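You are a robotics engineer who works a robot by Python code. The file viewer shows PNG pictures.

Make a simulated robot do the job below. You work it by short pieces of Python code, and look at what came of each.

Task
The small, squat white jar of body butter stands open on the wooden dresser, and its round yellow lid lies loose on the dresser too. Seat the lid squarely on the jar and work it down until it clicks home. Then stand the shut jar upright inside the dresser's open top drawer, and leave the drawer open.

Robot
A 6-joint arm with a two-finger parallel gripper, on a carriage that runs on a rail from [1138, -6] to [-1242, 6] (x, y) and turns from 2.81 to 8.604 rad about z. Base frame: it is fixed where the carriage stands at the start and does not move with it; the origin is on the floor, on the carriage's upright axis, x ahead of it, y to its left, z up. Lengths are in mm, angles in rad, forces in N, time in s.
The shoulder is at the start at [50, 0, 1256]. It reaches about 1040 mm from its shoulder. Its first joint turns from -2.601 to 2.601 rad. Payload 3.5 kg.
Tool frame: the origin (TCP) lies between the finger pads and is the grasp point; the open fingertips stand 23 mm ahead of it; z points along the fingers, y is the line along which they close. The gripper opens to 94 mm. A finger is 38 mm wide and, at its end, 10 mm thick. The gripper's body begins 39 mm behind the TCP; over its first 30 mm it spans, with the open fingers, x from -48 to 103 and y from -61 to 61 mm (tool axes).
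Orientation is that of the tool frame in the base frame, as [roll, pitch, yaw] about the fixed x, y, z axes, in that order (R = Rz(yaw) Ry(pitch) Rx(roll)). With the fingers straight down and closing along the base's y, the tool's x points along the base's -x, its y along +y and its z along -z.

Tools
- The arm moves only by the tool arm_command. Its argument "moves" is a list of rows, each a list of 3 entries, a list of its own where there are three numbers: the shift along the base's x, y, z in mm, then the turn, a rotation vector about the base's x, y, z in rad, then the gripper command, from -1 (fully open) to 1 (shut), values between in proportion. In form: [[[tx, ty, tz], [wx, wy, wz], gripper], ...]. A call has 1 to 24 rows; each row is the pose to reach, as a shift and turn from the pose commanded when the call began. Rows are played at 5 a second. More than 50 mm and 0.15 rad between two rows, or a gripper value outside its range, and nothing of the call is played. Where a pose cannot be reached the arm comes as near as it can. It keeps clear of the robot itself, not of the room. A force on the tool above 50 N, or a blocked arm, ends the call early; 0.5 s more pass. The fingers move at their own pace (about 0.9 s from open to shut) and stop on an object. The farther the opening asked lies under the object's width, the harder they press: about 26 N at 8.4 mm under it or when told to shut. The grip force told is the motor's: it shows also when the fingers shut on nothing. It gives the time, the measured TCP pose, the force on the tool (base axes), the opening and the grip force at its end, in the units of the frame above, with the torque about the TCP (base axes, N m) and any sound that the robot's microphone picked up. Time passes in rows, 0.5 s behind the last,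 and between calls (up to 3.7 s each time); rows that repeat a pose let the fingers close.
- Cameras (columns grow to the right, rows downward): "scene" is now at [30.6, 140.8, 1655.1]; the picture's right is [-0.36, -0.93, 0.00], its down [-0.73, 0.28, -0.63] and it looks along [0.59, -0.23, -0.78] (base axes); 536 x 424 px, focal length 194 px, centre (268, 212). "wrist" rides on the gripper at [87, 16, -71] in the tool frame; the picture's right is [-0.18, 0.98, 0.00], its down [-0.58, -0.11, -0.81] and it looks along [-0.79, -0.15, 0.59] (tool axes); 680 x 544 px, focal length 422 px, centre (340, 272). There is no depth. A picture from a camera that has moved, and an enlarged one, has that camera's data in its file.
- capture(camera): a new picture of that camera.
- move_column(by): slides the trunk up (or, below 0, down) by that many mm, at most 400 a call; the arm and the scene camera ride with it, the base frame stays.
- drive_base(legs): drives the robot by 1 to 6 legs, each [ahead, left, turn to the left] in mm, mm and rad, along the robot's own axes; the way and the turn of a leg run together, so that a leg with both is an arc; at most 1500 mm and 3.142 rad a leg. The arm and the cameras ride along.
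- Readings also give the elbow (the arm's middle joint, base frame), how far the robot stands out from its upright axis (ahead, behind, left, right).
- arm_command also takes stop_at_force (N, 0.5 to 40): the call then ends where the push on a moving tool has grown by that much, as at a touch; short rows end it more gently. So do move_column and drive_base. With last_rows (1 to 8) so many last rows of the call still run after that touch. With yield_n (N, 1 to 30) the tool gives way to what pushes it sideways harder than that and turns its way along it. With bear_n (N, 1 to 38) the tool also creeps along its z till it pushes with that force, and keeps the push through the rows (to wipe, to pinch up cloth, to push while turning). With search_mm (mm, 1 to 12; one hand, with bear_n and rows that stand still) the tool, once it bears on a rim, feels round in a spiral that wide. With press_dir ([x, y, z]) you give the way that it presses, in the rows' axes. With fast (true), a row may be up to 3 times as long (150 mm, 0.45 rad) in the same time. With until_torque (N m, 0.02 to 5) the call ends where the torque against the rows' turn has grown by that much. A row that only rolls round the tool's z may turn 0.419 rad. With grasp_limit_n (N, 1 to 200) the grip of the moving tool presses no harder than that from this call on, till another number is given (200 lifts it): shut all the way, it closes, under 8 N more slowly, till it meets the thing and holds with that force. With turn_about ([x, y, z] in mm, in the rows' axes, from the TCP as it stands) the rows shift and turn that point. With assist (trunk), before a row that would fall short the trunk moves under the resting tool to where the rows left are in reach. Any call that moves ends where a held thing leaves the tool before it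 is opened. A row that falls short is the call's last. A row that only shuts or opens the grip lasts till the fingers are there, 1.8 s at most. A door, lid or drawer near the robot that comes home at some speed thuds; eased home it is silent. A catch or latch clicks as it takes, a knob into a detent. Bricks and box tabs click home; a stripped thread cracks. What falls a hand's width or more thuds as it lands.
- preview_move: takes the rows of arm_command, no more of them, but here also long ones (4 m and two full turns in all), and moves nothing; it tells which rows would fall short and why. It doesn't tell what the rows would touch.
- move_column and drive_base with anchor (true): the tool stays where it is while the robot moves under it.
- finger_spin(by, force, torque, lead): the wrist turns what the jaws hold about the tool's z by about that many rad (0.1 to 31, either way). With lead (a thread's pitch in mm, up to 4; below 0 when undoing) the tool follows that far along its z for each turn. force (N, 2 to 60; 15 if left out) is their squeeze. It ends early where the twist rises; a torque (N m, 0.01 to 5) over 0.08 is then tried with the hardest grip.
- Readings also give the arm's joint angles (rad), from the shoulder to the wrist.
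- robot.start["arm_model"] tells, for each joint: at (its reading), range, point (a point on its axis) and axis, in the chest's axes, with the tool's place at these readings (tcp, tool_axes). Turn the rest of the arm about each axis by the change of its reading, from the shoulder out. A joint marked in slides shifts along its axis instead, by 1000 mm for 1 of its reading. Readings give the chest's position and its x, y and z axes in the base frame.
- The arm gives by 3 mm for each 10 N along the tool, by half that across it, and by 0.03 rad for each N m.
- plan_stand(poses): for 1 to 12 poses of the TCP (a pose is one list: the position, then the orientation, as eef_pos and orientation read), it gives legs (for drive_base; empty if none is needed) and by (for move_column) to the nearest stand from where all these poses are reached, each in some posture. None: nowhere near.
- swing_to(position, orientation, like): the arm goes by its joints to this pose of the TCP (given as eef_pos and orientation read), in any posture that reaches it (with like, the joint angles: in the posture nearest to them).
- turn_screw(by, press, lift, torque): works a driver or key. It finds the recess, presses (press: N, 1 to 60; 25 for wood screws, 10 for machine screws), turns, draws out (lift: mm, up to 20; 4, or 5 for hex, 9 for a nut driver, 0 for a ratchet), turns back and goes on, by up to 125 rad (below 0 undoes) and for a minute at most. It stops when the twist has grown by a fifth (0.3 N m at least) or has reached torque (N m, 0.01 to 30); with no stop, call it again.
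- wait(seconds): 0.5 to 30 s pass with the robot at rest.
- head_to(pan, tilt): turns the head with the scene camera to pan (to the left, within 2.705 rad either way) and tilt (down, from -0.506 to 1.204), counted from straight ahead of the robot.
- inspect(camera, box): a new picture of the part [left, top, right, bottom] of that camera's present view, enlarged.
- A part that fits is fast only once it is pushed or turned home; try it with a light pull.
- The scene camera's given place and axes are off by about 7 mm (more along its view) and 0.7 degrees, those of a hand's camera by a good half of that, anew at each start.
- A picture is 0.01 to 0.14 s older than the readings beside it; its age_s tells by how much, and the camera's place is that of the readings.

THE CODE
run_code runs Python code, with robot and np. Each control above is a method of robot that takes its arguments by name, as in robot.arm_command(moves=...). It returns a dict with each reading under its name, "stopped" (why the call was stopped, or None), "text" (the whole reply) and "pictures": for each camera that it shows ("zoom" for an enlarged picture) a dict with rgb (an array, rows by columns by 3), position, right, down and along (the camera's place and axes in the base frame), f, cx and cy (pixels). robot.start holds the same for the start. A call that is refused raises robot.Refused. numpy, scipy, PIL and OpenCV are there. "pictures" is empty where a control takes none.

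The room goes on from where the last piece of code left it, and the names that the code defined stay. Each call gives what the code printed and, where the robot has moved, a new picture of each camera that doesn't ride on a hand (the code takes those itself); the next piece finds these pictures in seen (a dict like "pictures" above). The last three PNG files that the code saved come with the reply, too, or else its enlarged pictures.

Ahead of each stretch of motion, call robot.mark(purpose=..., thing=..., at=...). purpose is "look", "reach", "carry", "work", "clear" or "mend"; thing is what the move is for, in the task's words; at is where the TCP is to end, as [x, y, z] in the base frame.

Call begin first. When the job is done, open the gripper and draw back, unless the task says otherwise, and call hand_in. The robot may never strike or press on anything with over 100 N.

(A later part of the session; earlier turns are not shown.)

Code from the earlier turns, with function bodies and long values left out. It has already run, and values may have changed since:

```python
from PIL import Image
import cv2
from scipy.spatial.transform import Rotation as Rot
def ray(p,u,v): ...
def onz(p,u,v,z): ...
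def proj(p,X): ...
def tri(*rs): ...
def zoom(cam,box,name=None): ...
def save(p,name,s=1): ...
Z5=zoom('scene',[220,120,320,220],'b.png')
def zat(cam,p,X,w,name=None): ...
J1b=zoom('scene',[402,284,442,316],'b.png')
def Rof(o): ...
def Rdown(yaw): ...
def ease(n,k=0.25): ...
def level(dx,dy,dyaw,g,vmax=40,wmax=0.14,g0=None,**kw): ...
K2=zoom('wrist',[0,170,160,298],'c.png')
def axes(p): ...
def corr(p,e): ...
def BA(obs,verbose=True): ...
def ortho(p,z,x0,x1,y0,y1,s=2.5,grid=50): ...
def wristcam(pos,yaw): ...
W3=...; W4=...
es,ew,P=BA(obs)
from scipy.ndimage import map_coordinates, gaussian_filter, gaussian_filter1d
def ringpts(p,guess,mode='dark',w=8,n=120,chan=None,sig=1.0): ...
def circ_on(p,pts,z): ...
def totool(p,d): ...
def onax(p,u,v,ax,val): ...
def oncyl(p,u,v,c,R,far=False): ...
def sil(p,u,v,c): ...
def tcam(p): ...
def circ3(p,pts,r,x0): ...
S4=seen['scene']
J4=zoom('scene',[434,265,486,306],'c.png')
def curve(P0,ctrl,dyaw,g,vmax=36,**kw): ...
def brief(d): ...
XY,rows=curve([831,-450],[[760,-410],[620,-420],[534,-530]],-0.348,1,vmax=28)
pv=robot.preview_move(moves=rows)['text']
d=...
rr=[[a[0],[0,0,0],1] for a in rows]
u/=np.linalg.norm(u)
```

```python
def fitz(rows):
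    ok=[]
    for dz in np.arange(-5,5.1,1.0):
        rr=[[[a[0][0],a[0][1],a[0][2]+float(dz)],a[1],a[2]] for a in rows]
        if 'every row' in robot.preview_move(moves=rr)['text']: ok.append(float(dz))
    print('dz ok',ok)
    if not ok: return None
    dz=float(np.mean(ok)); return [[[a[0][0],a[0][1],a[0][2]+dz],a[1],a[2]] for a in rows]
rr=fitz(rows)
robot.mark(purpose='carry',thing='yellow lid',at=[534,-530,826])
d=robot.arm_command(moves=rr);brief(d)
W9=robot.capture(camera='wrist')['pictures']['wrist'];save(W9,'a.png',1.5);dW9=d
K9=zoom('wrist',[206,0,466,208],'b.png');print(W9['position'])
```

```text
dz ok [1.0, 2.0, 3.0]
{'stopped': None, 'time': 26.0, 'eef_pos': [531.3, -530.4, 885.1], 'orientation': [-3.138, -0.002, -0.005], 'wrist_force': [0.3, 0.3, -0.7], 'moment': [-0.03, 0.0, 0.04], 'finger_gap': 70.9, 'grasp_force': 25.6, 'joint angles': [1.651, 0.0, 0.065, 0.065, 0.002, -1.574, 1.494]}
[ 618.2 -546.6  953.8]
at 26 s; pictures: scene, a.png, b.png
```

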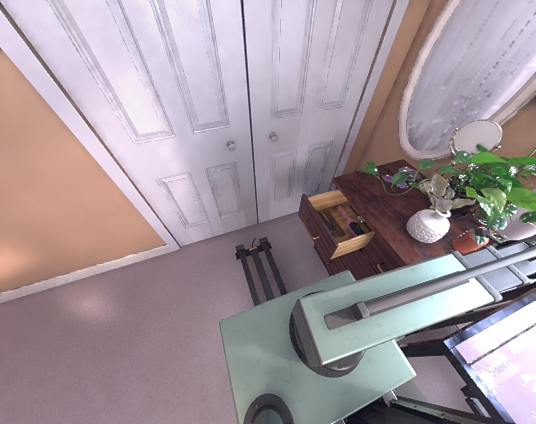

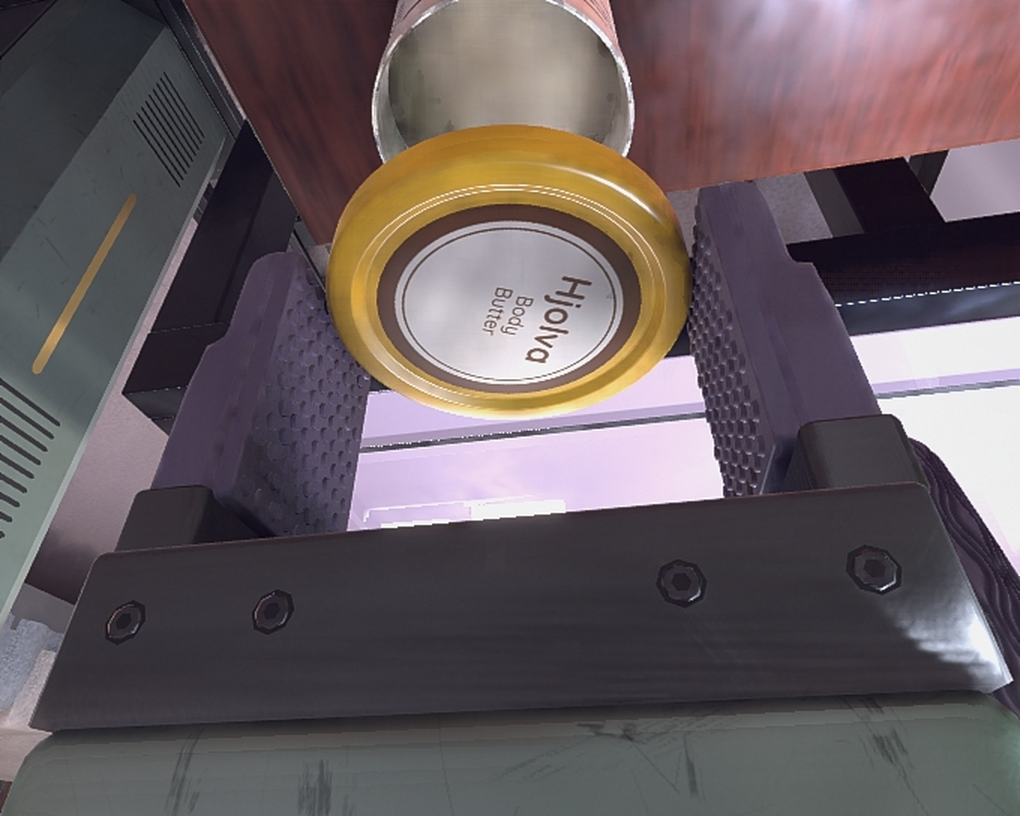

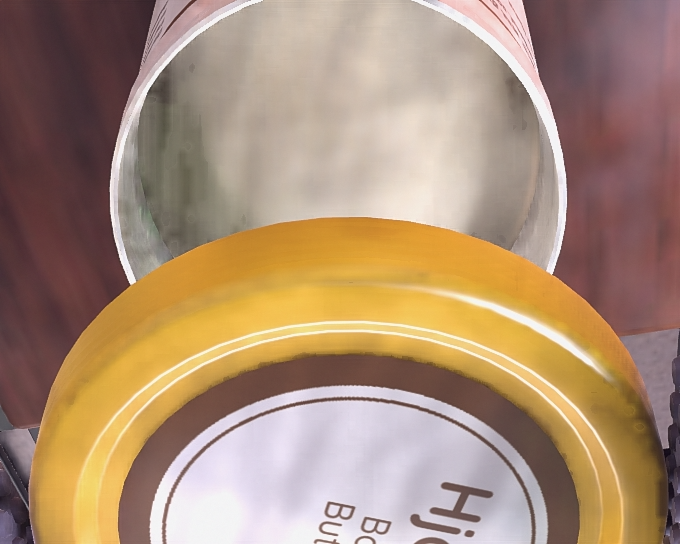

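```python
def notyellow(p,pts,m=6):
    g=p['rgb'].astype(float); Y=((g[...,0]-g[...,2]>70)&(g[...,1]-g[...,2]>45)).astype(np.uint8); Y=cv2.dilate(Y,np.ones((2*m+1,2*m+1),np.uint8))
    return np.array([q for q in pts if not Y[int(q[1]),int(q[0])]])
def draw(p,pts,name):
    im=p['rgb'].copy()
    for u,v in pts: cv2.circle(im,(int(round(u)),int(round(v))),1,(0,0,255),-1)
    Image.fromarray(im).save(name)
k9=ringpts(K9,[(111,190),(117,250),(128,280),(565,180),(561,240),(553,272),(543,90),(134,95),(180,35),(500,35),(230,3),(450,3)],'fall',w=6,chan=[0,.5,.5],n=200)
k9=notyellow(K9,k9[k9[:,1]<275]);draw(K9,k9,'a.png')
j4=ringpts(J4,[(193,135),(210,97),(250,86),(320,106),(395,165),(435,240),(415,281),(370,290),(290,268),(220,205)],'fall',w=5,chan=[0,.5,.5])
draw(J4,j4,'b.png')
j1=ringpts(J1b,[(191,150),(210,108),(255,93),(330,117),(400,185),(424,255),(400,303),(360,314),(280,291),(215,225)],'fall',w=5,chan=[0,.5,.5])
k2=ringpts(K2,[(222,388),(235,355),(280,342),(330,350),(240,422),(280,446),(315,458),(360,362)],'fall',w=5,chan=[0,.5,.5]);k2=k2[k2[:,0]<315];draw(K2,k2,'c.png')
for z in (802,805,808,811):
    print(z,circ_on(corr(K9,ew),k9,z),circ_on(corr(J4,es),j4,z),circ_on(corr(J1b,es),j1,z),circ_on(corr(K2,ew),k2,z),sep='\n   ')
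L9=zoom('wrist',[166,70,506,342])
def labelring(p,guess=[(205,261),(347,164.5),(489,261),(347,367),(247,191),(447,335),(247,336),(447,193)]):
    a=ringpts(p,guess,w=4); x=circ_on(tcam(p),a,15)[0]
    t=np.linspace(0,6.28,30);g=proj(tcam(p),np.c_[x[0]+x[2]*np.cos(t),x[1]+x[2]*np.sin(t),np.full(30,15)])
    return ringpts(p,g,w=2.5)
r9=labelring(L9);print('lid',circ3(tcam(L9),r9,20.55,[0,0,15]))
for z in (71,74,77): print(z,circ_on(tcam(K9),k9,z))
```

```text
802
   (array([ 530.79 , -527.758,   33.324]), np.float64(0.036992549739544245))
   (array([ 534.482, -538.853,   32.321]), np.float64(0.05702962390816424))
   (array([ 533.941, -536.54 ,   32.164]), np.float64(0.08781180550555945))
   (array([ 525.355, -537.331,   32.647]), np.float64(0.05531446588159383))
805
   (array([ 532.517, -528.122,   32.673]), np.float64(0.03681709105593711))
   (array([ 534.621, -535.701,   32.17 ]), np.float64(0.05680340542900453))
   (array([ 534.048, -534.144,   32.05 ]), np.float64(0.08754231780480737))
   (array([ 529.079, -534.005,   32.371]), np.float64(0.054786947221799664))
808
   (array([ 534.244, -528.486,   32.021]), np.float64(0.03663965064955832))
   (array([ 534.76 , -532.548,   32.019]), np.float64(0.056577002594206505))
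   (array([ 534.156, -531.749,   31.936]), np.float64(0.08729633522652236))
   (array([ 532.803, -530.679,   32.095]), np.float64(0.05425961252856837))
811
   (array([ 535.972, -528.85 ,   31.369]), np.float64(0.03646018702162834))
   (array([ 534.899, -529.396,   31.869]), np.float64(0.056350414360830214))
   (array([ 534.264, -529.353,   31.821]), np.float64(0.08705007962582378))
   (array([ 536.527, -527.353,   31.819]), np.float64(0.05373246300736767))
lid (array([ 0.031, -0.228, 15.304,  0.001,  0.001]), np.float64(0.006583816059759329))
71 (array([ 5.183, -0.325, 31.17 ]), np.float64(0.03947507163622177))
74 (array([ 3.455, -0.661, 31.821]), np.float64(0.04012087024317523))
77 (array([ 1.727, -0.997, 32.472]), np.float64(0.040721655954271796))
at 26 s; pictures: a.png, b.png, c.png
```

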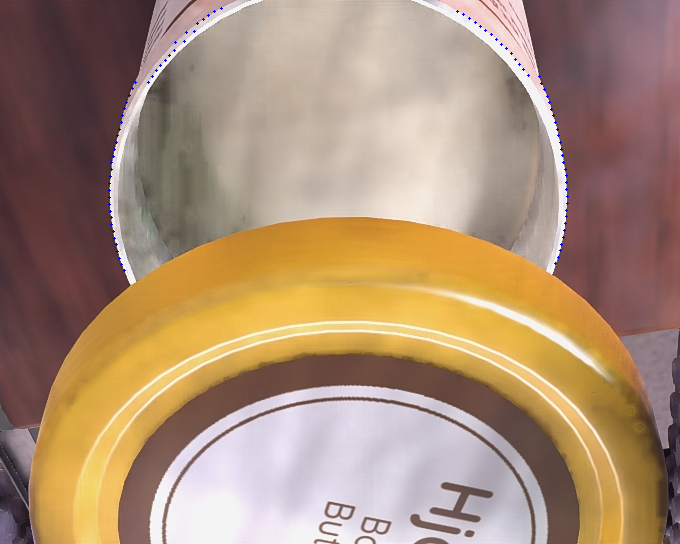

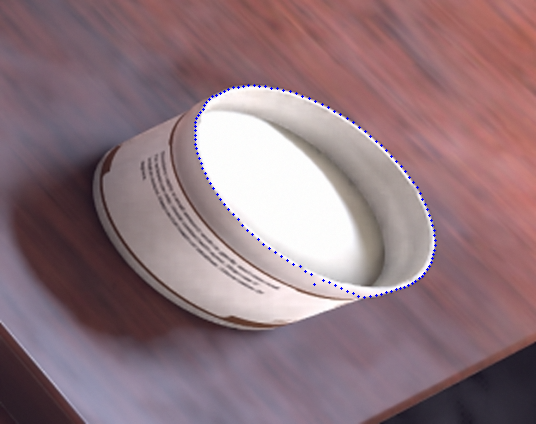

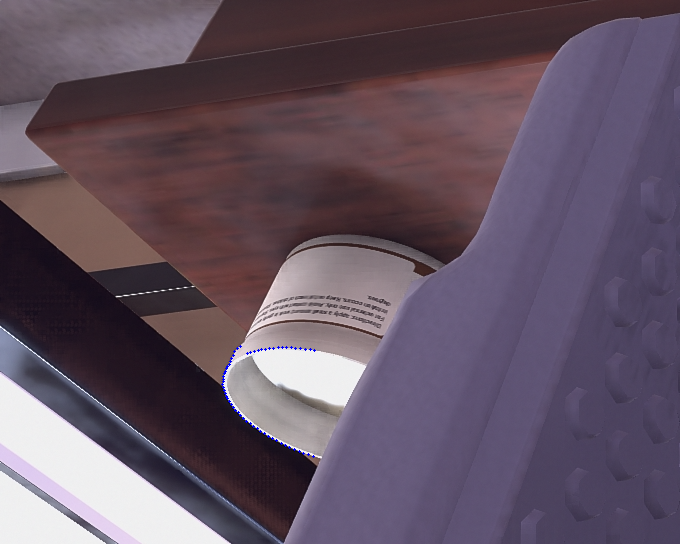

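```python
rr=fitz([[[1.5,0.25,0],[0,0,0],1],[[3.0,0.5,0],[0,0,0],1]])
robot.mark(purpose='carry',thing='yellow lid',at=[534.3,-529.5,826])
d=robot.arm_command(moves=rr);brief(d)
def rimfit(z0,c0=(0,0),name=None,box=[176,0,496,256]):
    K=zoom('wrist',box);t=np.linspace(0,6.28,30);x=np.r_[c0,32.0]
    for w in (8,3):
        g=proj(tcam(K),np.c_[x[0]+x[2]*np.cos(t),x[1]+x[2]*np.sin(t),np.full(30,z0)])
        k=ringpts(K,g,'fall',w=w,chan=[0,.5,.5],n=240)
        lidb=np.array([np.linalg.norm(onz(tcam(K),u,v,23.2)[:2]) for u,v in k]); k=k[lidb>36.5]
        k=k[k[:,1]<proj(tcam(K),[0,0,20])[1]]
        x,res=circ_on(tcam(K),k,z0)
    z=(z0+71)*32.0/x[2]-71; 
    if name: draw(K,k,name)
    print('rim in tool',circ_on(tcam(K),k,z),z,len(k)); return K,k
K10,k10=rimfit(74.8,name='a.png')
```

```text
dz ok [-2.0, -1.0, 0.0, 1.0, 2.0]
{'stopped': None, 'time': 27.2, 'eef_pos': [535.3, -529.3, 883.8], 'orientation': [-3.138, -0.002, -0.005], 'wrist_force': [-0.2, -0.4, 0.1], 'moment': [-0.02, -0.01, 0.03], 'finger_gap': 70.9, 'grasp_force': 25.7, 'joint angles': [1.646, 0.0, 0.065, 0.065, 0.0, -1.574, 1.499]}
rim in tool (array([-0.095,  0.   , 32.002]), np.float64(0.15002023324035108)) 74.02494700359776 137
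at 27 s; pictures: scene, a.png
```

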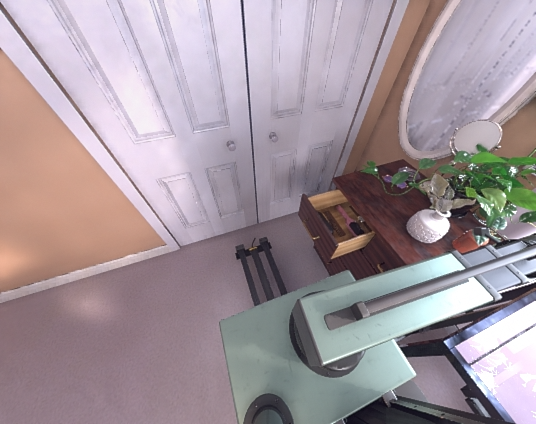

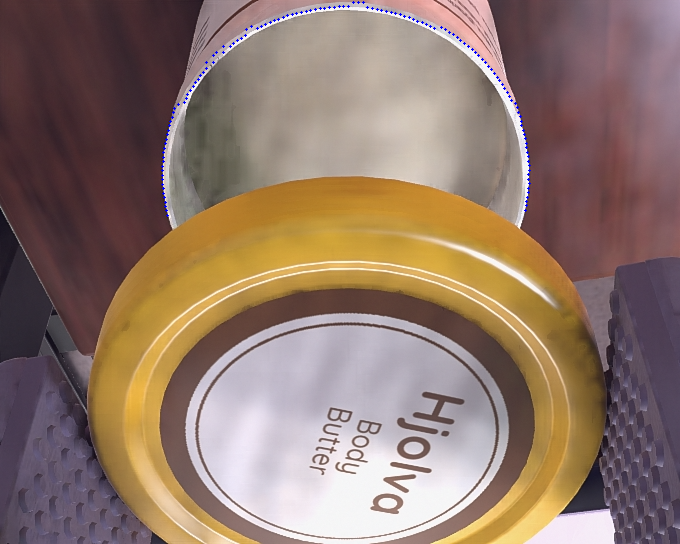

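```python
d=robot.move_column(by=-44);brief(d)
K11,k11=rimfit(30.5,name='a.png')
save(K11,'b.png')
```

```text
{'stopped': None, 'time': 28.2, 'eef_pos': [534.4, -530.1, 839.3], 'orientation': [-3.138, -0.002, -0.005], 'wrist_force': [-0.6, -0.8, -0.9], 'moment': [-0.01, -0.04, 0.01], 'finger_gap': 70.9, 'grasp_force': 26.1, 'joint angles': [1.646, 0.0, 0.065, 0.065, 0.0, -1.574, 1.499]}
rim in tool (array([ 2.027,  0.276, 32.01 ]), np.float64(0.08722724731908471)) 28.91668377759457 39
at 28 s; pictures: scene, a.png, b.png
```

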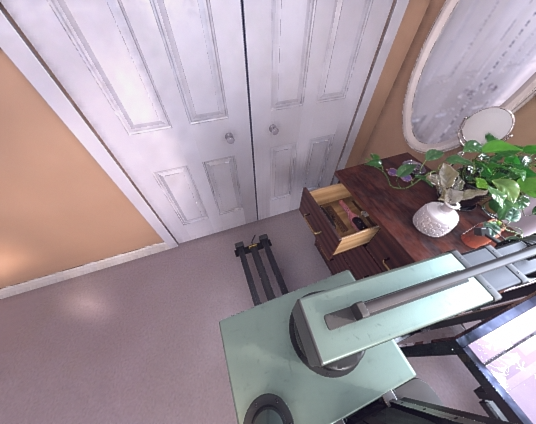

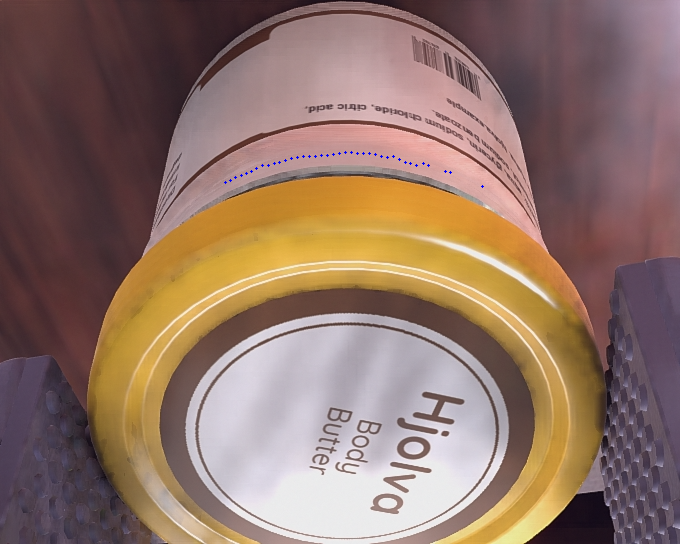

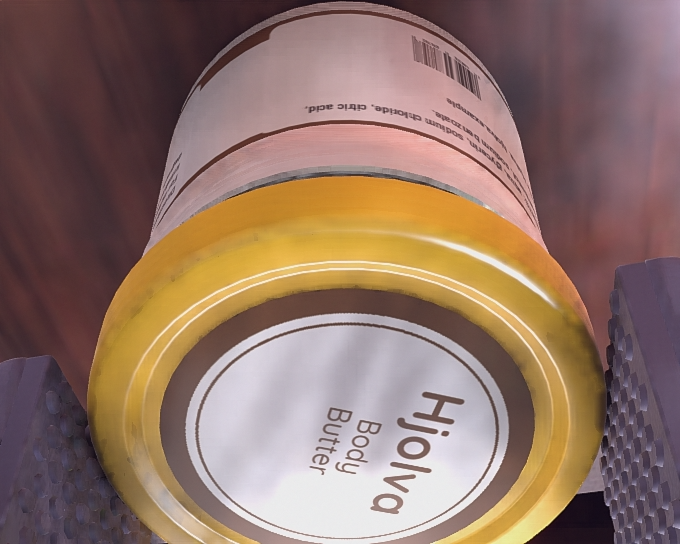

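```python
K11z=zoom('wrist',[276,20,410,127],'a.png')
def sh(p,dz):
    q=dict(p);q['position']=q['position']+[0,0,dz];return q
print('near rim',tri(ray(sh(tcam(K10),-44),347,2.5),ray(tcam(K11),347,165)))
for z in (28,29,30,31):
    print(z,[np.linalg.norm(onz(tcam(K11),u,v,z)[:2]).round(2) for u,v in[(250,186),(300,170),(355,165),(410,171),(460,187)]],circ_on(sh(tcam(K10),-44),k10,z))
# body silhouette, left and right
print([sil(tcam(K11),u,v,np.zeros(2)) for u,v in[(167,150),(158,200),(152,230),(523,150),(534,200),(540,230)]])
print('base',oncyl(tcam(K11),347,2,np.zeros(2),32.2),'line',oncyl(tcam(K11),347,122,np.zeros(2),32.5))
```

```text
near rim (array([32.621,  6.11 , 27.906]), [0.13052949482079465, 0.13052949482079235])
28 [np.float64(32.72), np.float64(33.02), np.float64(33.14), np.float64(33.19), np.float64(33.17)] (array([ 1.121,  0.218, 31.56 ]), np.float64(0.14841361930943364))
29 [np.float64(32.21), np.float64(32.48), np.float64(32.59), np.float64(32.65), np.float64(32.69)] (array([ 0.52 ,  0.11 , 31.778]), np.float64(0.14920724192947787))
30 [np.float64(31.71), np.float64(31.93), np.float64(32.03), np.float64(32.12), np.float64(32.22)] (array([-0.08 ,  0.003, 31.996]), np.float64(0.1500004547580005))
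31 [np.float64(31.21), np.float64(31.38), np.float64(31.47), np.float64(31.59), np.float64(31.75)] (array([-0.681, -0.104, 32.215]), np.float64(0.15079323646612863))
[(np.float64(31.621392853716088), np.float64(72.47337598809938)), (np.float64(31.379681134428676), np.float64(57.96525888561908)), (np.float64(31.332521652295608), np.float64(49.93037823201382)), (np.float64(31.276369630726187), np.float64(71.77622982805923)), (np.float64(31.199506540829987), np.float64(57.10845374097528)), (np.float64(31.07314676315751), np.float64(49.18970749253863))]
base [31.622  6.072 74.623] line [31.956  5.921 39.106]
at 28 s; pictures: a.png
```

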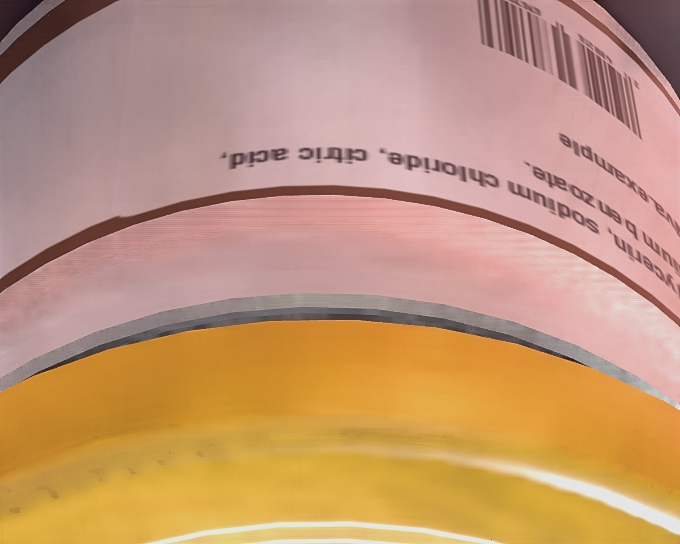

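```python
robot.mark(purpose='work',thing='yellow lid',at=[534.4,-530,825])
d=robot.move_column(by=-18,stop_at_force=8);brief(d)
K12=zoom('wrist',[176,0,496,256],'a.png')
L12=zoom('wrist',[166,70,506,342],'b.png');print('lid',circ3(tcam(L12),labelring(L12),20.55,[0,0,15]))
```

```text
{'stopped': 'the force on the tool changed by as much as was asked; the commanded pose is now the measured one', 'time': 29.8, 'eef_pos': [534.2, -529.9, 827.5], 'orientation': [-3.138, -0.002, -0.005], 'wrist_force': [0.3, 0.0, -1.3], 'moment': [-0.03, 0.01, 0.01], 'finger_gap': 70.9, 'grasp_force': 26.0, 'joint angles': [1.646, 0.0, 0.065, 0.065, 0.0, -1.574, 1.499]}
  >> heard: snap
  >> stopped: the force on the tool changed by as much as was asked; the commanded pose is now the measured one
lid (array([ 0.038, -0.265, 15.242,  0.001,  0.   ]), np.float64(0.006457974657717358))
at 30 s; pictures: scene, a.png, b.png
```

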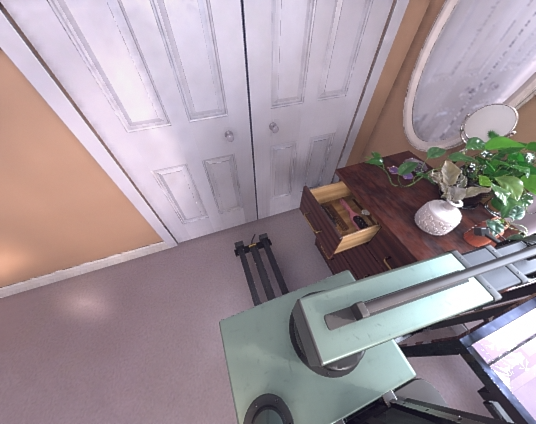

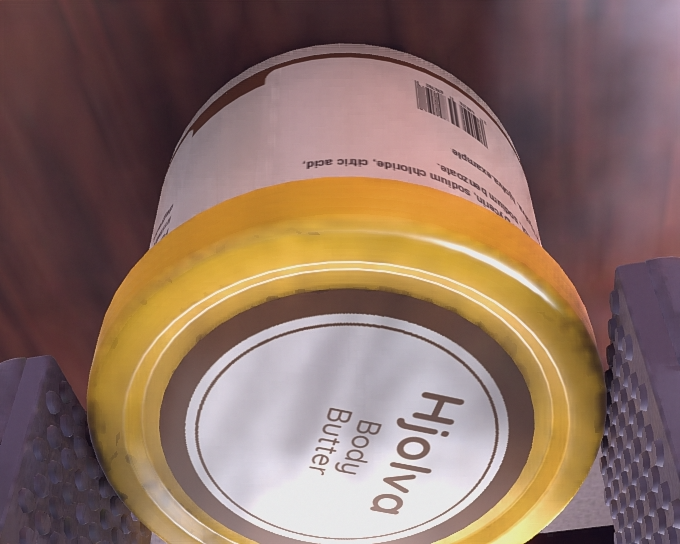

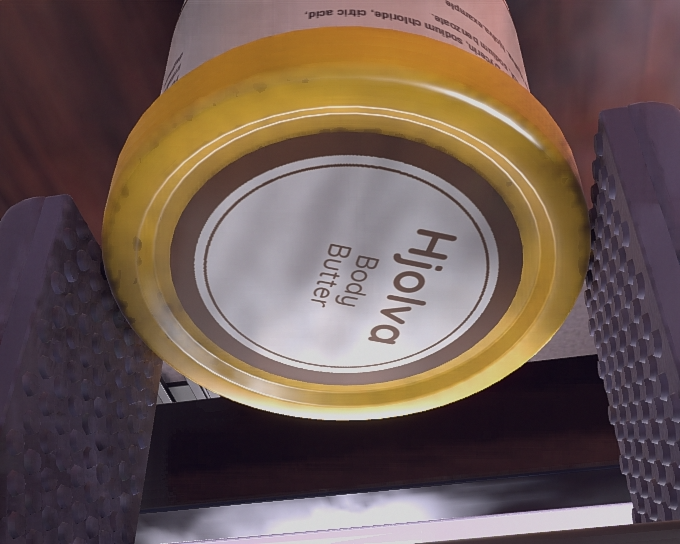

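```python
def basez(K):
    g=K['rgb'][:110,335:360].astype(float)[...,1].mean(1); v=np.argmax(np.gradient(gaussian_filter1d(g,1))[:70]*(np.arange(70)<=np.argmax(g>g[:5].mean()+35)+3))
    return v,oncyl(tcam(K),347,v,np.zeros(2),32.2)[2]
print('before',basez(K12))
d=robot.move_column(by=-10,stop_at_force=25);brief(d)
K13=zoom('wrist',[176,0,496,256],'a.png');print('after',basez(K13))
L13=zoom('wrist',[166,70,506,342],'b.png');print('lid',circ3(tcam(L13),labelring(L13),20.55,[0,0,15]))
```

```text
before (np.int64(43), np.float64(61.333616984295304))
{'stopped': 'the force on the tool changed by as much as was asked; the commanded pose is now the measured one', 'time': 30.8, 'eef_pos': [534.0, -529.7, 827.2], 'orientation': [3.139, -0.001, -0.007], 'wrist_force': [-0.2, -0.9, -1.8], 'moment': [-0.02, 0.02, 0.05], 'finger_gap': 71.0, 'grasp_force': 25.9, 'joint angles': [1.648, 0.0, 0.065, 0.065, 0.002, -1.569, 1.497]}
  >> stopped: the force on the tool changed by as much as was asked; the commanded pose is now the measured one
after (np.int64(49), np.float64(59.51919666947427))
lid (array([ 1.183, -0.066, 15.296,  0.009,  0.   ]), np.float64(0.15624266953653176))
at 31 s; pictures: scene, a.png, b.png
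```

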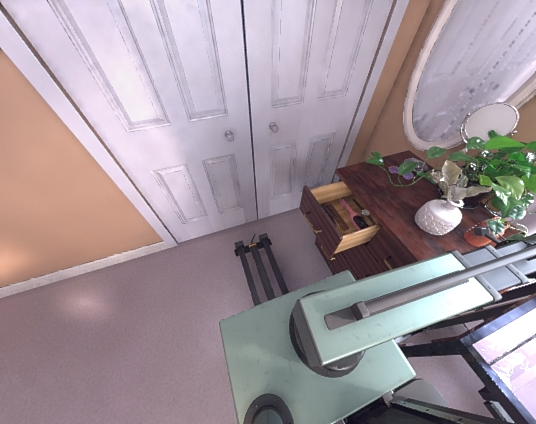

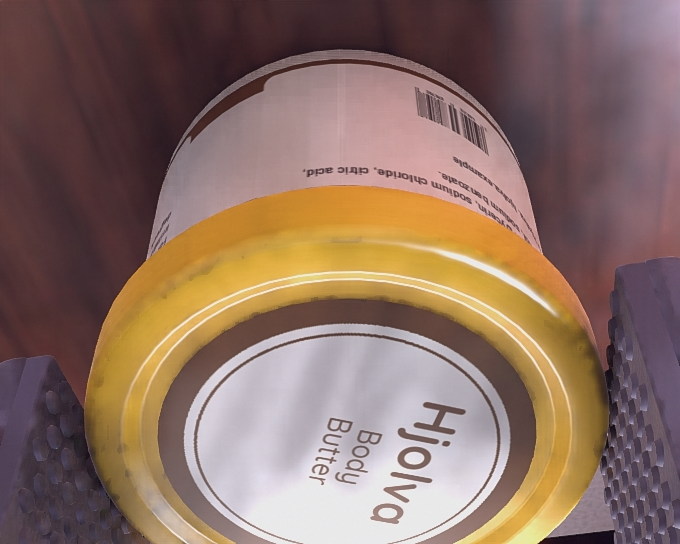

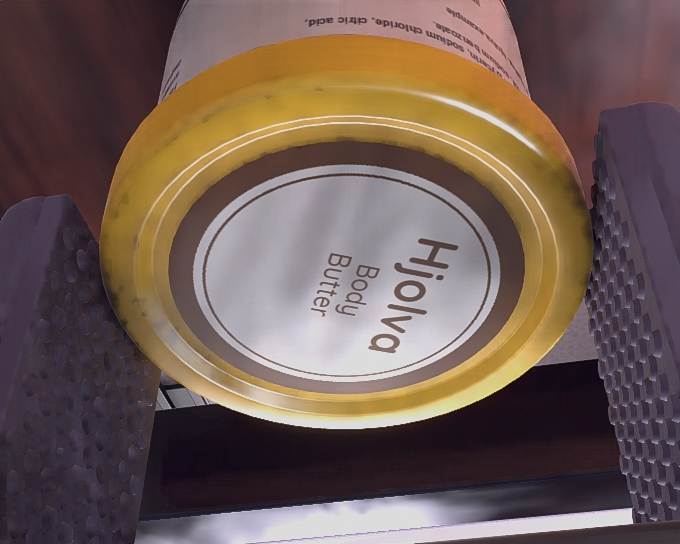

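```python
S5=seen['scene']
H1=zoom('scene',[280,280,400,375],'b.png');H2=zoom('scene',[430,225,536,309],'c.png')
def armframe(p,chest,j1):
    p=corr(p,es);R=Rot.from_euler('z',-j1+0.0015).as_matrix();q=dict(p);q['position']=R.T@(p['position']-np.array(chest)-[50,0,0])
    for k in('right','down','along'): q[k]=R.T@p[k]
    return q
a0=armframe(Z5,[0,0,1256.8],0.056);a4=armframe(S4,[525,-3,1056.2],1.011);a5=armframe(S5,d['chest position'],1.648)
print('housing front top left',tri(ray(a0,281,372),ray(a4,377,206),ray(a5,453,254)))
robot.mark(purpose='carry',thing='shut jar of body butter',at=[894,-355,636])
d=robot.move_column(by=35);brief(d)
K14=zoom('wrist',[176,0,496,256],'a.png');print('lifted',basez(K14))
```

```text
housing front top left (array([252.491,  41.138,  43.14 ]), [3.9437812112580732, 4.582707333215201, 1.4340849531503157])
{'stopped': None, 'time': 31.9, 'eef_pos': [534.1, -531.2, 863.1], 'orientation': [3.139, -0.001, -0.007], 'wrist_force': [0.3, -0.2, -1.4], 'moment': [0.02, 0.02, -0.02], 'finger_gap': 71.0, 'grasp_force': 26.2, 'joint angles': [1.648, 0.0, 0.065, 0.065, 0.002, -1.569, 1.499]}
lifted (np.int64(49), np.float64(59.51919666947427))
at 32 s; pictures: scene, b.png, c.png, a.png
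```

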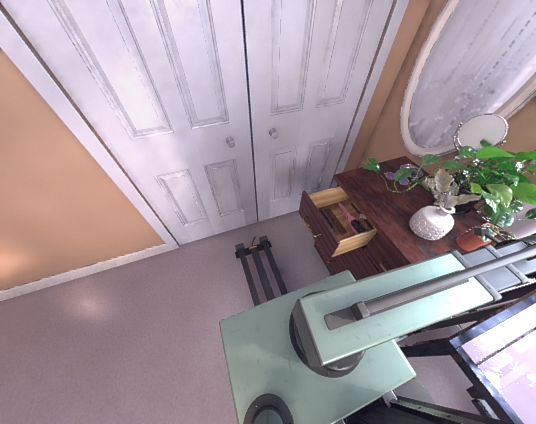

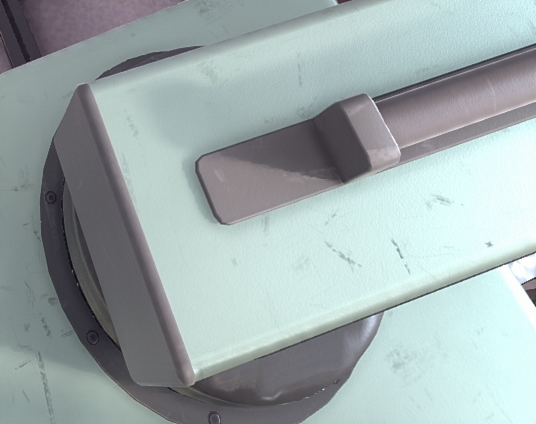

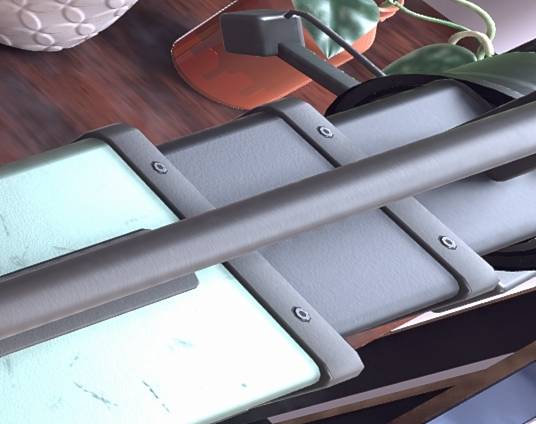

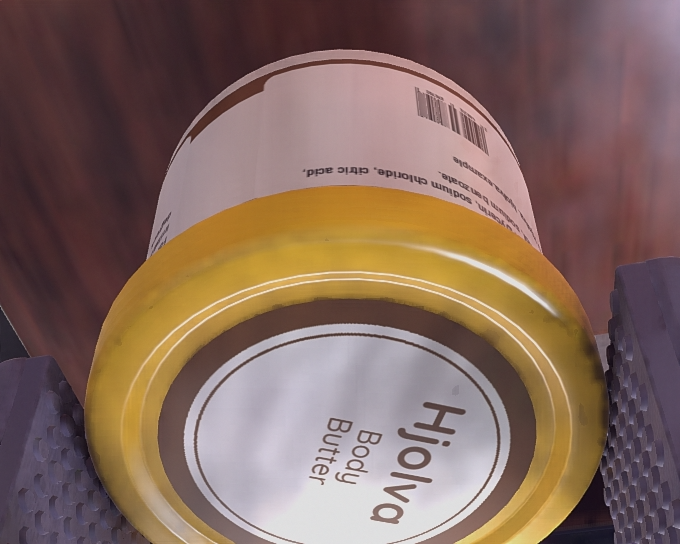

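```python
XY,rows=curve([534.2,-530.2],[[600,-420],[760,-425],[894,-355]],0.006,1,vmax=30)
print(np.linalg.norm(XY-[745,-606],axis=1).min(),np.linalg.norm(XY+[95,-16]-[745,-606],axis=1).min(),np.linalg.norm(XY-[575,-3],axis=1).min(),len(rows))
rr=fitz(rows)
robot.mark(purpose='carry',thing='shut jar of body butter',at=[894,-355,638])
d=robot.arm_command(moves=rr);brief(d)
W15=robot.capture(camera='wrist')['pictures']['wrist'];save(W15,'a.png',1.5);dW15=d;print(W15['position'])
```

```text
187.19672777305414 129.3756301578618 439.1470476595538 19
dz ok [-1.0]
{'stopped': None, 'time': 36.1, 'eef_pos': [893.2, -354.8, 863.2], 'orientation': [3.14, -0.001, 0.002], 'wrist_force': [0.2, -0.1, -1.1], 'moment': [0.01, -0.04, -0.01], 'finger_gap': 71.0, 'grasp_force': 26.4, 'joint angles': [0.833, 0.0, 0.037, 0.037, -0.002, -1.569, 2.304]}
[ 980.7 -370.3  933.3]
at 36 s; pictures: scene, a.png
```

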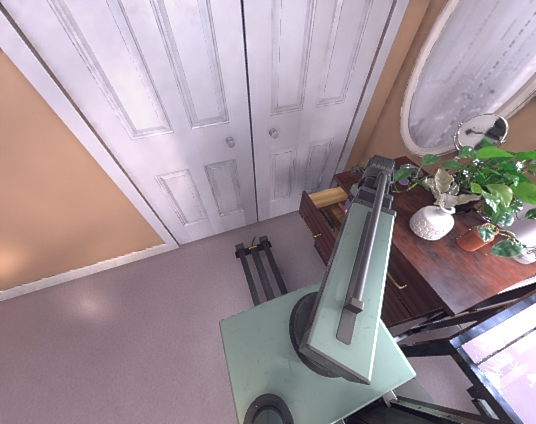

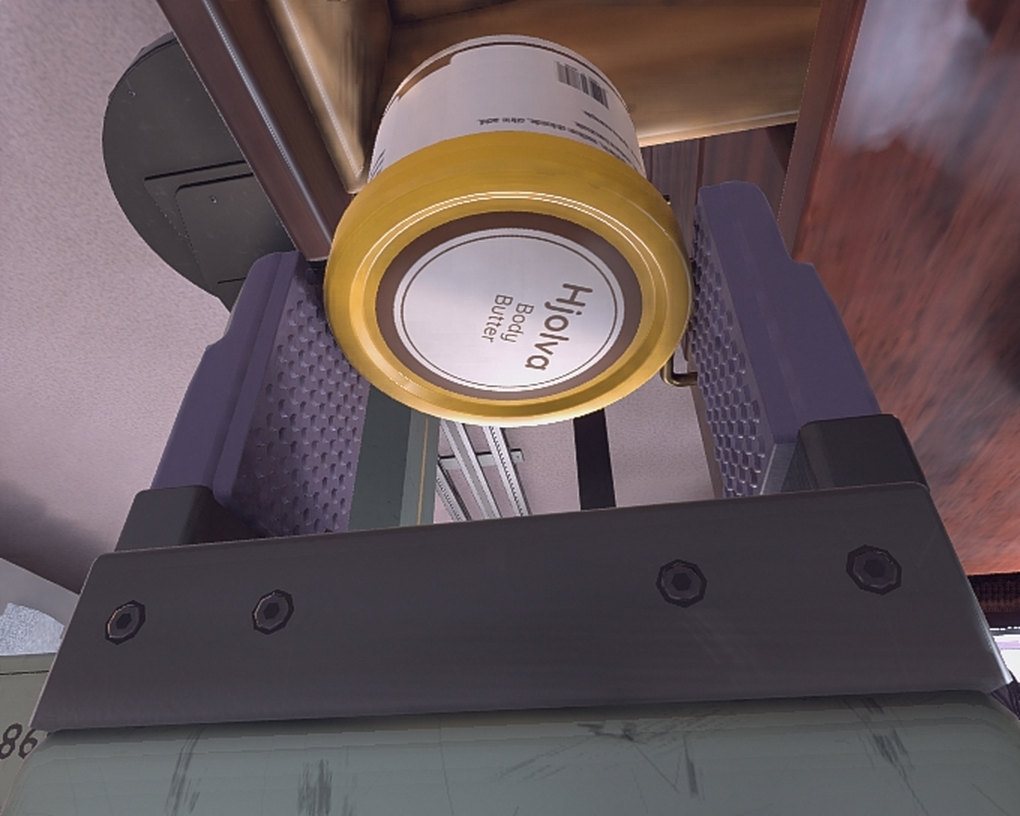

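```python
cw=corr(W15,ew)
fc=tri(ray(cw,392/1.5,24/1.5),ray(corr(W4,ew),396/1.5,140/1.5));tc=tri(ray(cw,364/1.5,178/1.5),ray(corr(W4,ew),366/1.5,304/1.5))
print(fc,tc,onz(cw,392/1.5,24/1.5,573),onz(cw,364/1.5,178/1.5,703))
a=onz(tcam(W15),392/1.5,24/1.5,862.5-573);b=onz(tcam(W15),364/1.5,178/1.5,862.5-703);print('tool',a,b,'top edge',onz(tcam(W15),835/1.5,120/1.5,862.5-761))
if b[0]<-45 and b[1]<-62:
    d=robot.move_column(by=-165);brief(d)
    W16=robot.capture(camera='wrist')['pictures']['wrist'];save(W16,'a.png',1.5);dW16=d;print(W16['position'])
```

```text
(array([ 847.513, -286.809,  582.311]), [0.026554841905298724, 0.026554841905242633]) (array([ 840.117, -285.607,  702.952]), [1.1790436747976307, 1.1790436747976922]) [ 843.992 -284.633  573.   ] [ 839.146 -284.606  703.   ]
tool [-49.696 -70.789 289.5  ] [-54.61  -70.638 159.5  ] top edge [-26.418  90.966 101.5  ]
{'stopped': None, 'time': 38.3, 'eef_pos': [894.0, -355.4, 696.3], 'orientation': [3.14, -0.001, 0.002], 'wrist_force': [-0.8, -0.4, -1.5], 'moment': [0.01, 0.03, 0.0], 'finger_gap': 71.0, 'grasp_force': 25.8, 'joint angles': [0.833, 0.0, 0.038, 0.038, -0.002, -1.569, 2.304]}
[ 980.5 -371.3  767.3]
at 38 s; pictures: scene, a.png
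```

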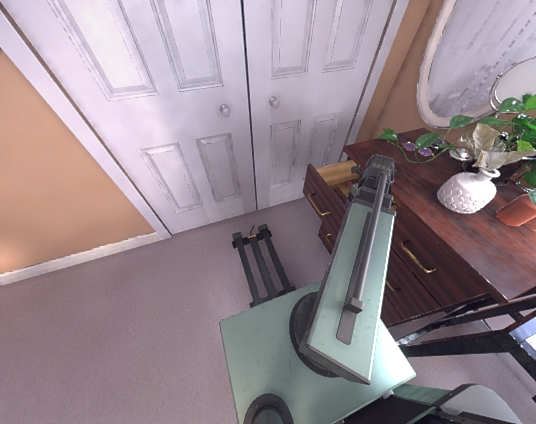

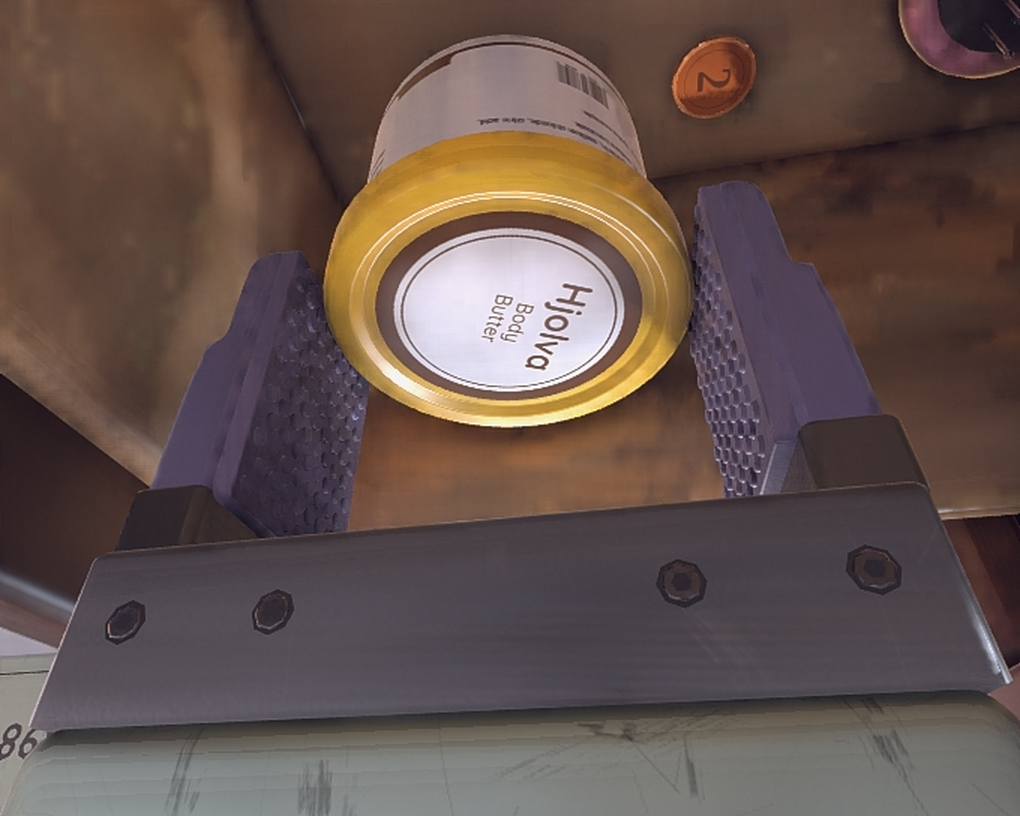

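```python
cw=corr(W16,ew)
coin=tri(ray(cw,714/1.5,78/1.5),ray(corr(W4,ew),633/1.5,141/1.5),ray(corr(W3,ew),449.5/1.5,262/1.5));print(coin)
zf=coin[0][2]-2
print('side wall',onz(cw,800/1.5,155/1.5,zf),'front wall',onz(cw,300/1.5,110/1.5,zf))
gap=767.3-71-61.5-zf;print('gap',gap)
d=robot.move_column(by=-float(min(gap+6,72)),stop_at_force=4);brief(d)
W17=robot.capture(camera='wrist')['pictures']['wrist'];save(W17,'a.png',1.5);dW17=d;print(W17['position'])
```

```text
(array([ 875.65 , -415.684,  575.5  ]), [0.10416838187826827, 0.5287358289426439, 0.4402305275860482])
side wall [ 842.406 -446.821  573.5  ] front wall [ 888.248 -287.501  573.5  ]
gap 61.29995362065506
{'stopped': 'the force on the tool changed by as much as was asked; the commanded pose is now the measured one', 'time': 42.6, 'eef_pos': [893.7, -355.2, 639.1], 'orientation': [3.14, -0.001, 0.002], 'wrist_force': [-0.2, -0.8, -1.2], 'moment': [0.01, -0.03, 0.0], 'finger_gap': 71.0, 'grasp_force': 25.4, 'joint angles': [0.834, 0.0, 0.037, 0.037, -0.002, -1.569, 2.304]}
  >> stopped: the force on the tool changed by as much as was asked; the commanded pose is now the measured one
[ 981.1 -372.5  708.4]
at 43 s; pictures: scene, a.png
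```

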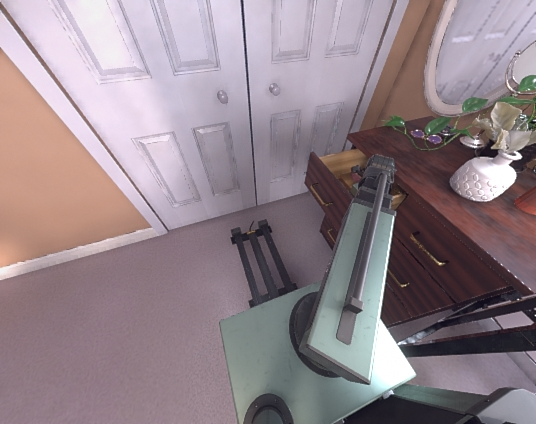

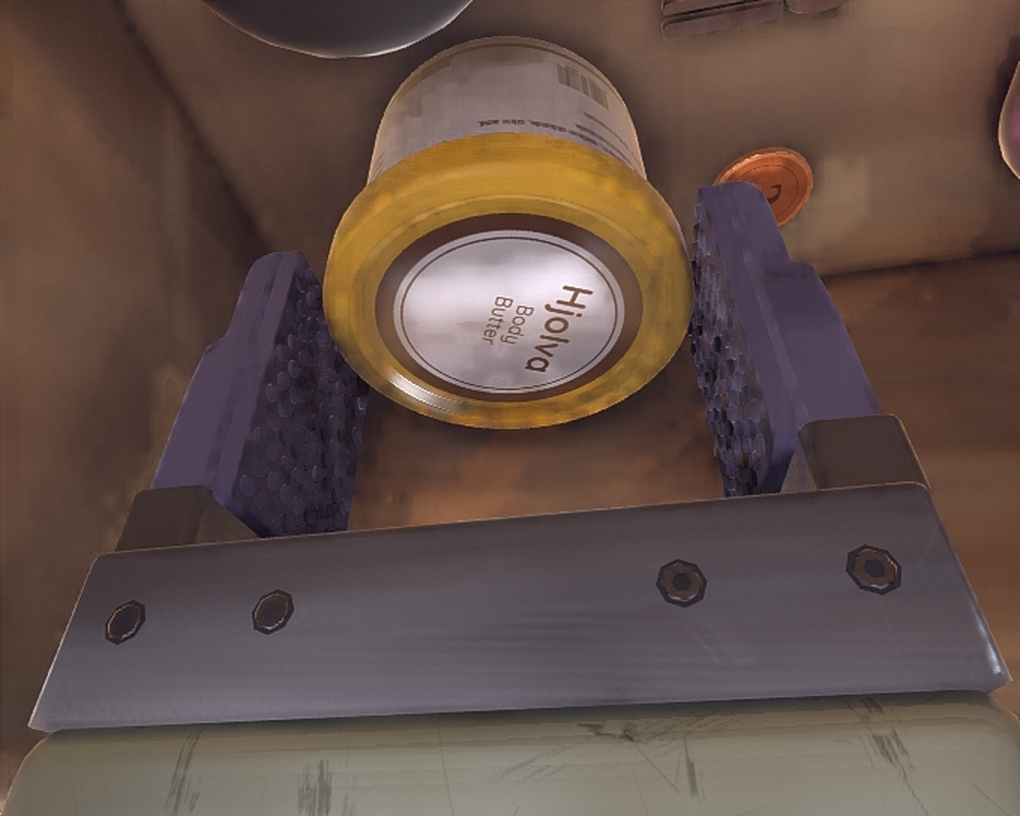

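```python
robot.mark(purpose='clear',thing='shut jar of body butter',at=[894,-355,880])
d=robot.arm_command(moves=[[[0,0,0],[0,0,0],-1]]);brief(d)
W18=robot.capture(camera='wrist')['pictures']['wrist'];save(W18,'a.png',1.5)
K18=zoom('wrist',[166,10,526,298],'b.png')
```

```text
{'stopped': None, 'time': 43.6, 'eef_pos': [892.7, -356.1, 638.1], 'orientation': [3.14, -0.001, 0.002], 'wrist_force': [-0.5, 0.1, -0.3], 'moment': [-0.01, 0.01, -0.01], 'finger_gap': 93.7, 'grasp_force': 0.1, 'joint angles': [0.834, 0.0, 0.038, 0.038, -0.002, -1.569, 2.304]}
  >> mean force: [0.21, 0.14, -0.09]
at 44 s; pictures: scene, a.png, b.png
```

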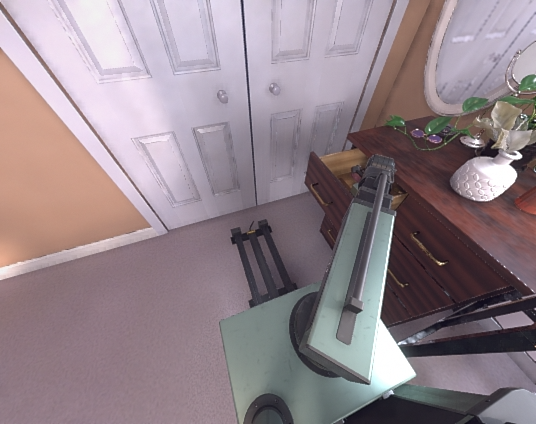

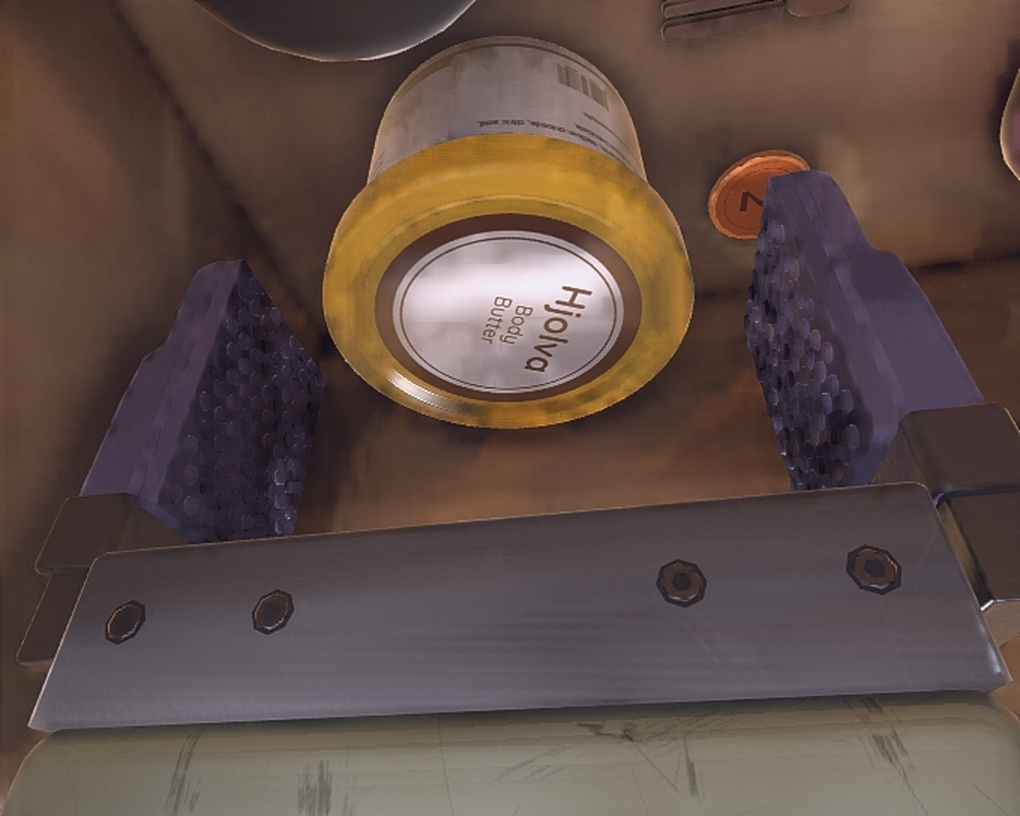

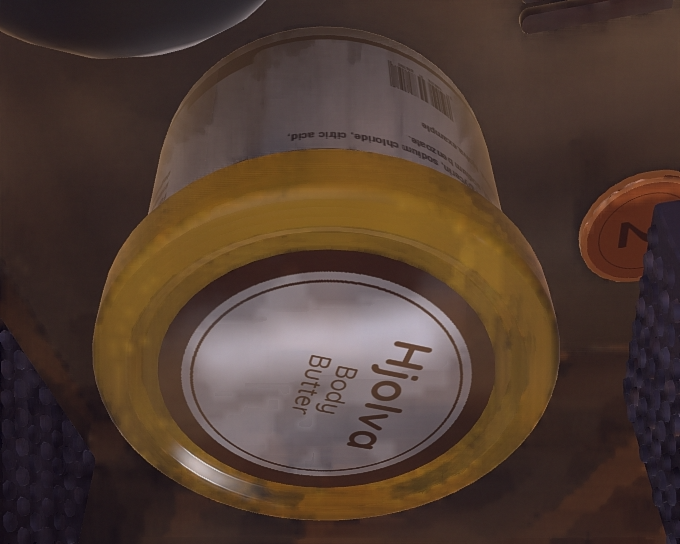

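```python
robot.mark(purpose='clear',thing='shut jar of body butter',at=[894,-355,823])
d=robot.move_column(by=185);brief(d)
W19=robot.capture(camera='wrist')['pictures']['wrist'];save(W19,'a.png',1.5)
E=zoom('scene',[290,130,536,325],'b.png')
cw=corr(W19,ew);print('expected lid far edge',proj(cw,[859,-361,625])*1.5,'drawer corner',proj(cw,[840,-285.6,703])*1.5)
```

```text
{'stopped': None, 'time': 46.3, 'eef_pos': [893.9, -355.1, 823.4], 'orientation': [3.14, -0.001, 0.002], 'wrist_force': [0.0, -0.3, 0.0], 'moment': [-0.01, -0.02, -0.01], 'finger_gap': 93.7, 'grasp_force': 0.0, 'joint angles': [0.834, 0.0, 0.037, 0.037, -0.002, -1.569, 2.304]}
expected lid far edge [533.748  46.782] drawer corner [348.676 236.109]
at 46 s; pictures: scene, a.png, b.png
```

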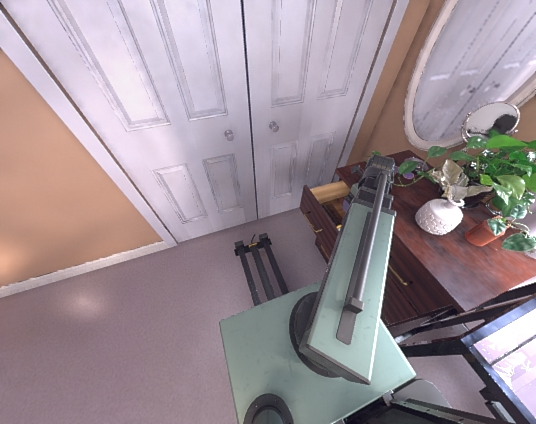

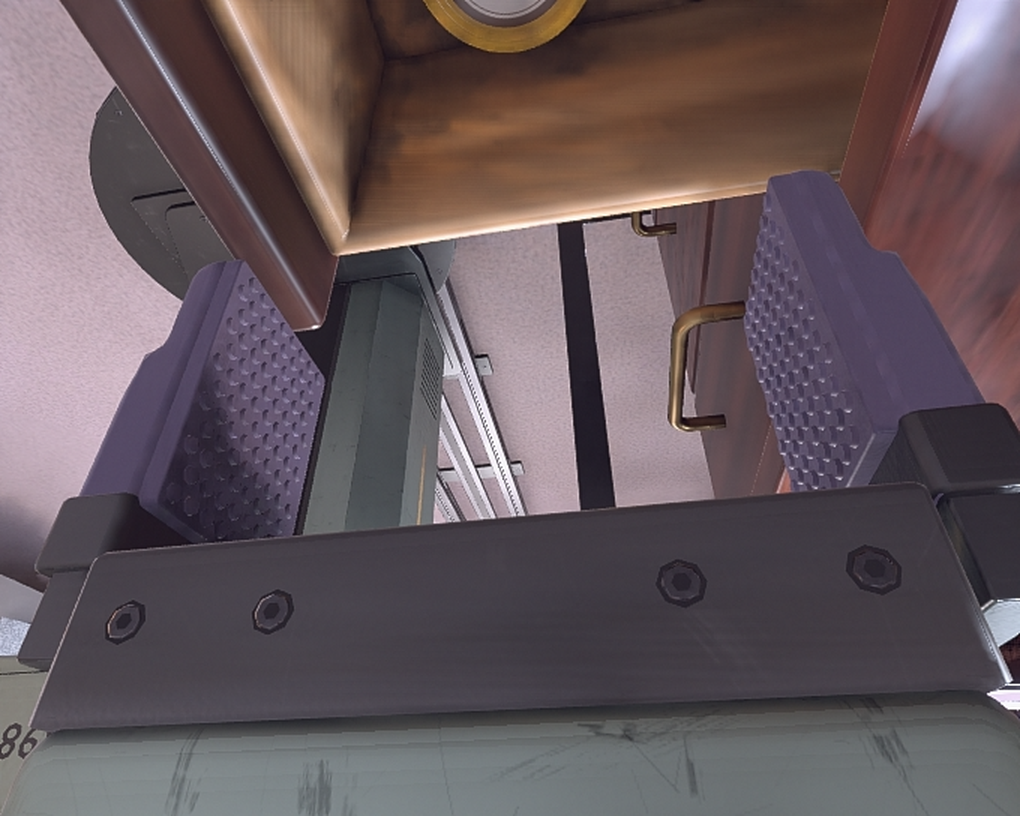

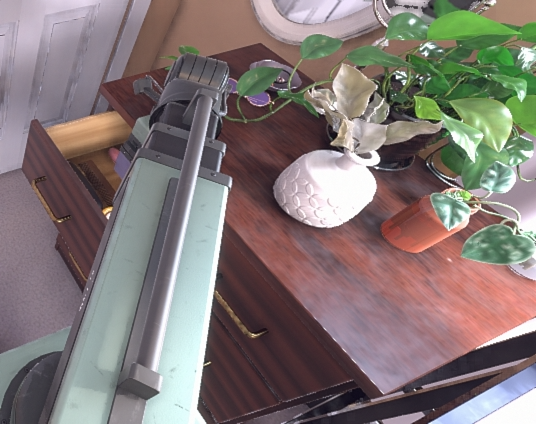

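Request:
hand_in()

```text
Handed in.
```

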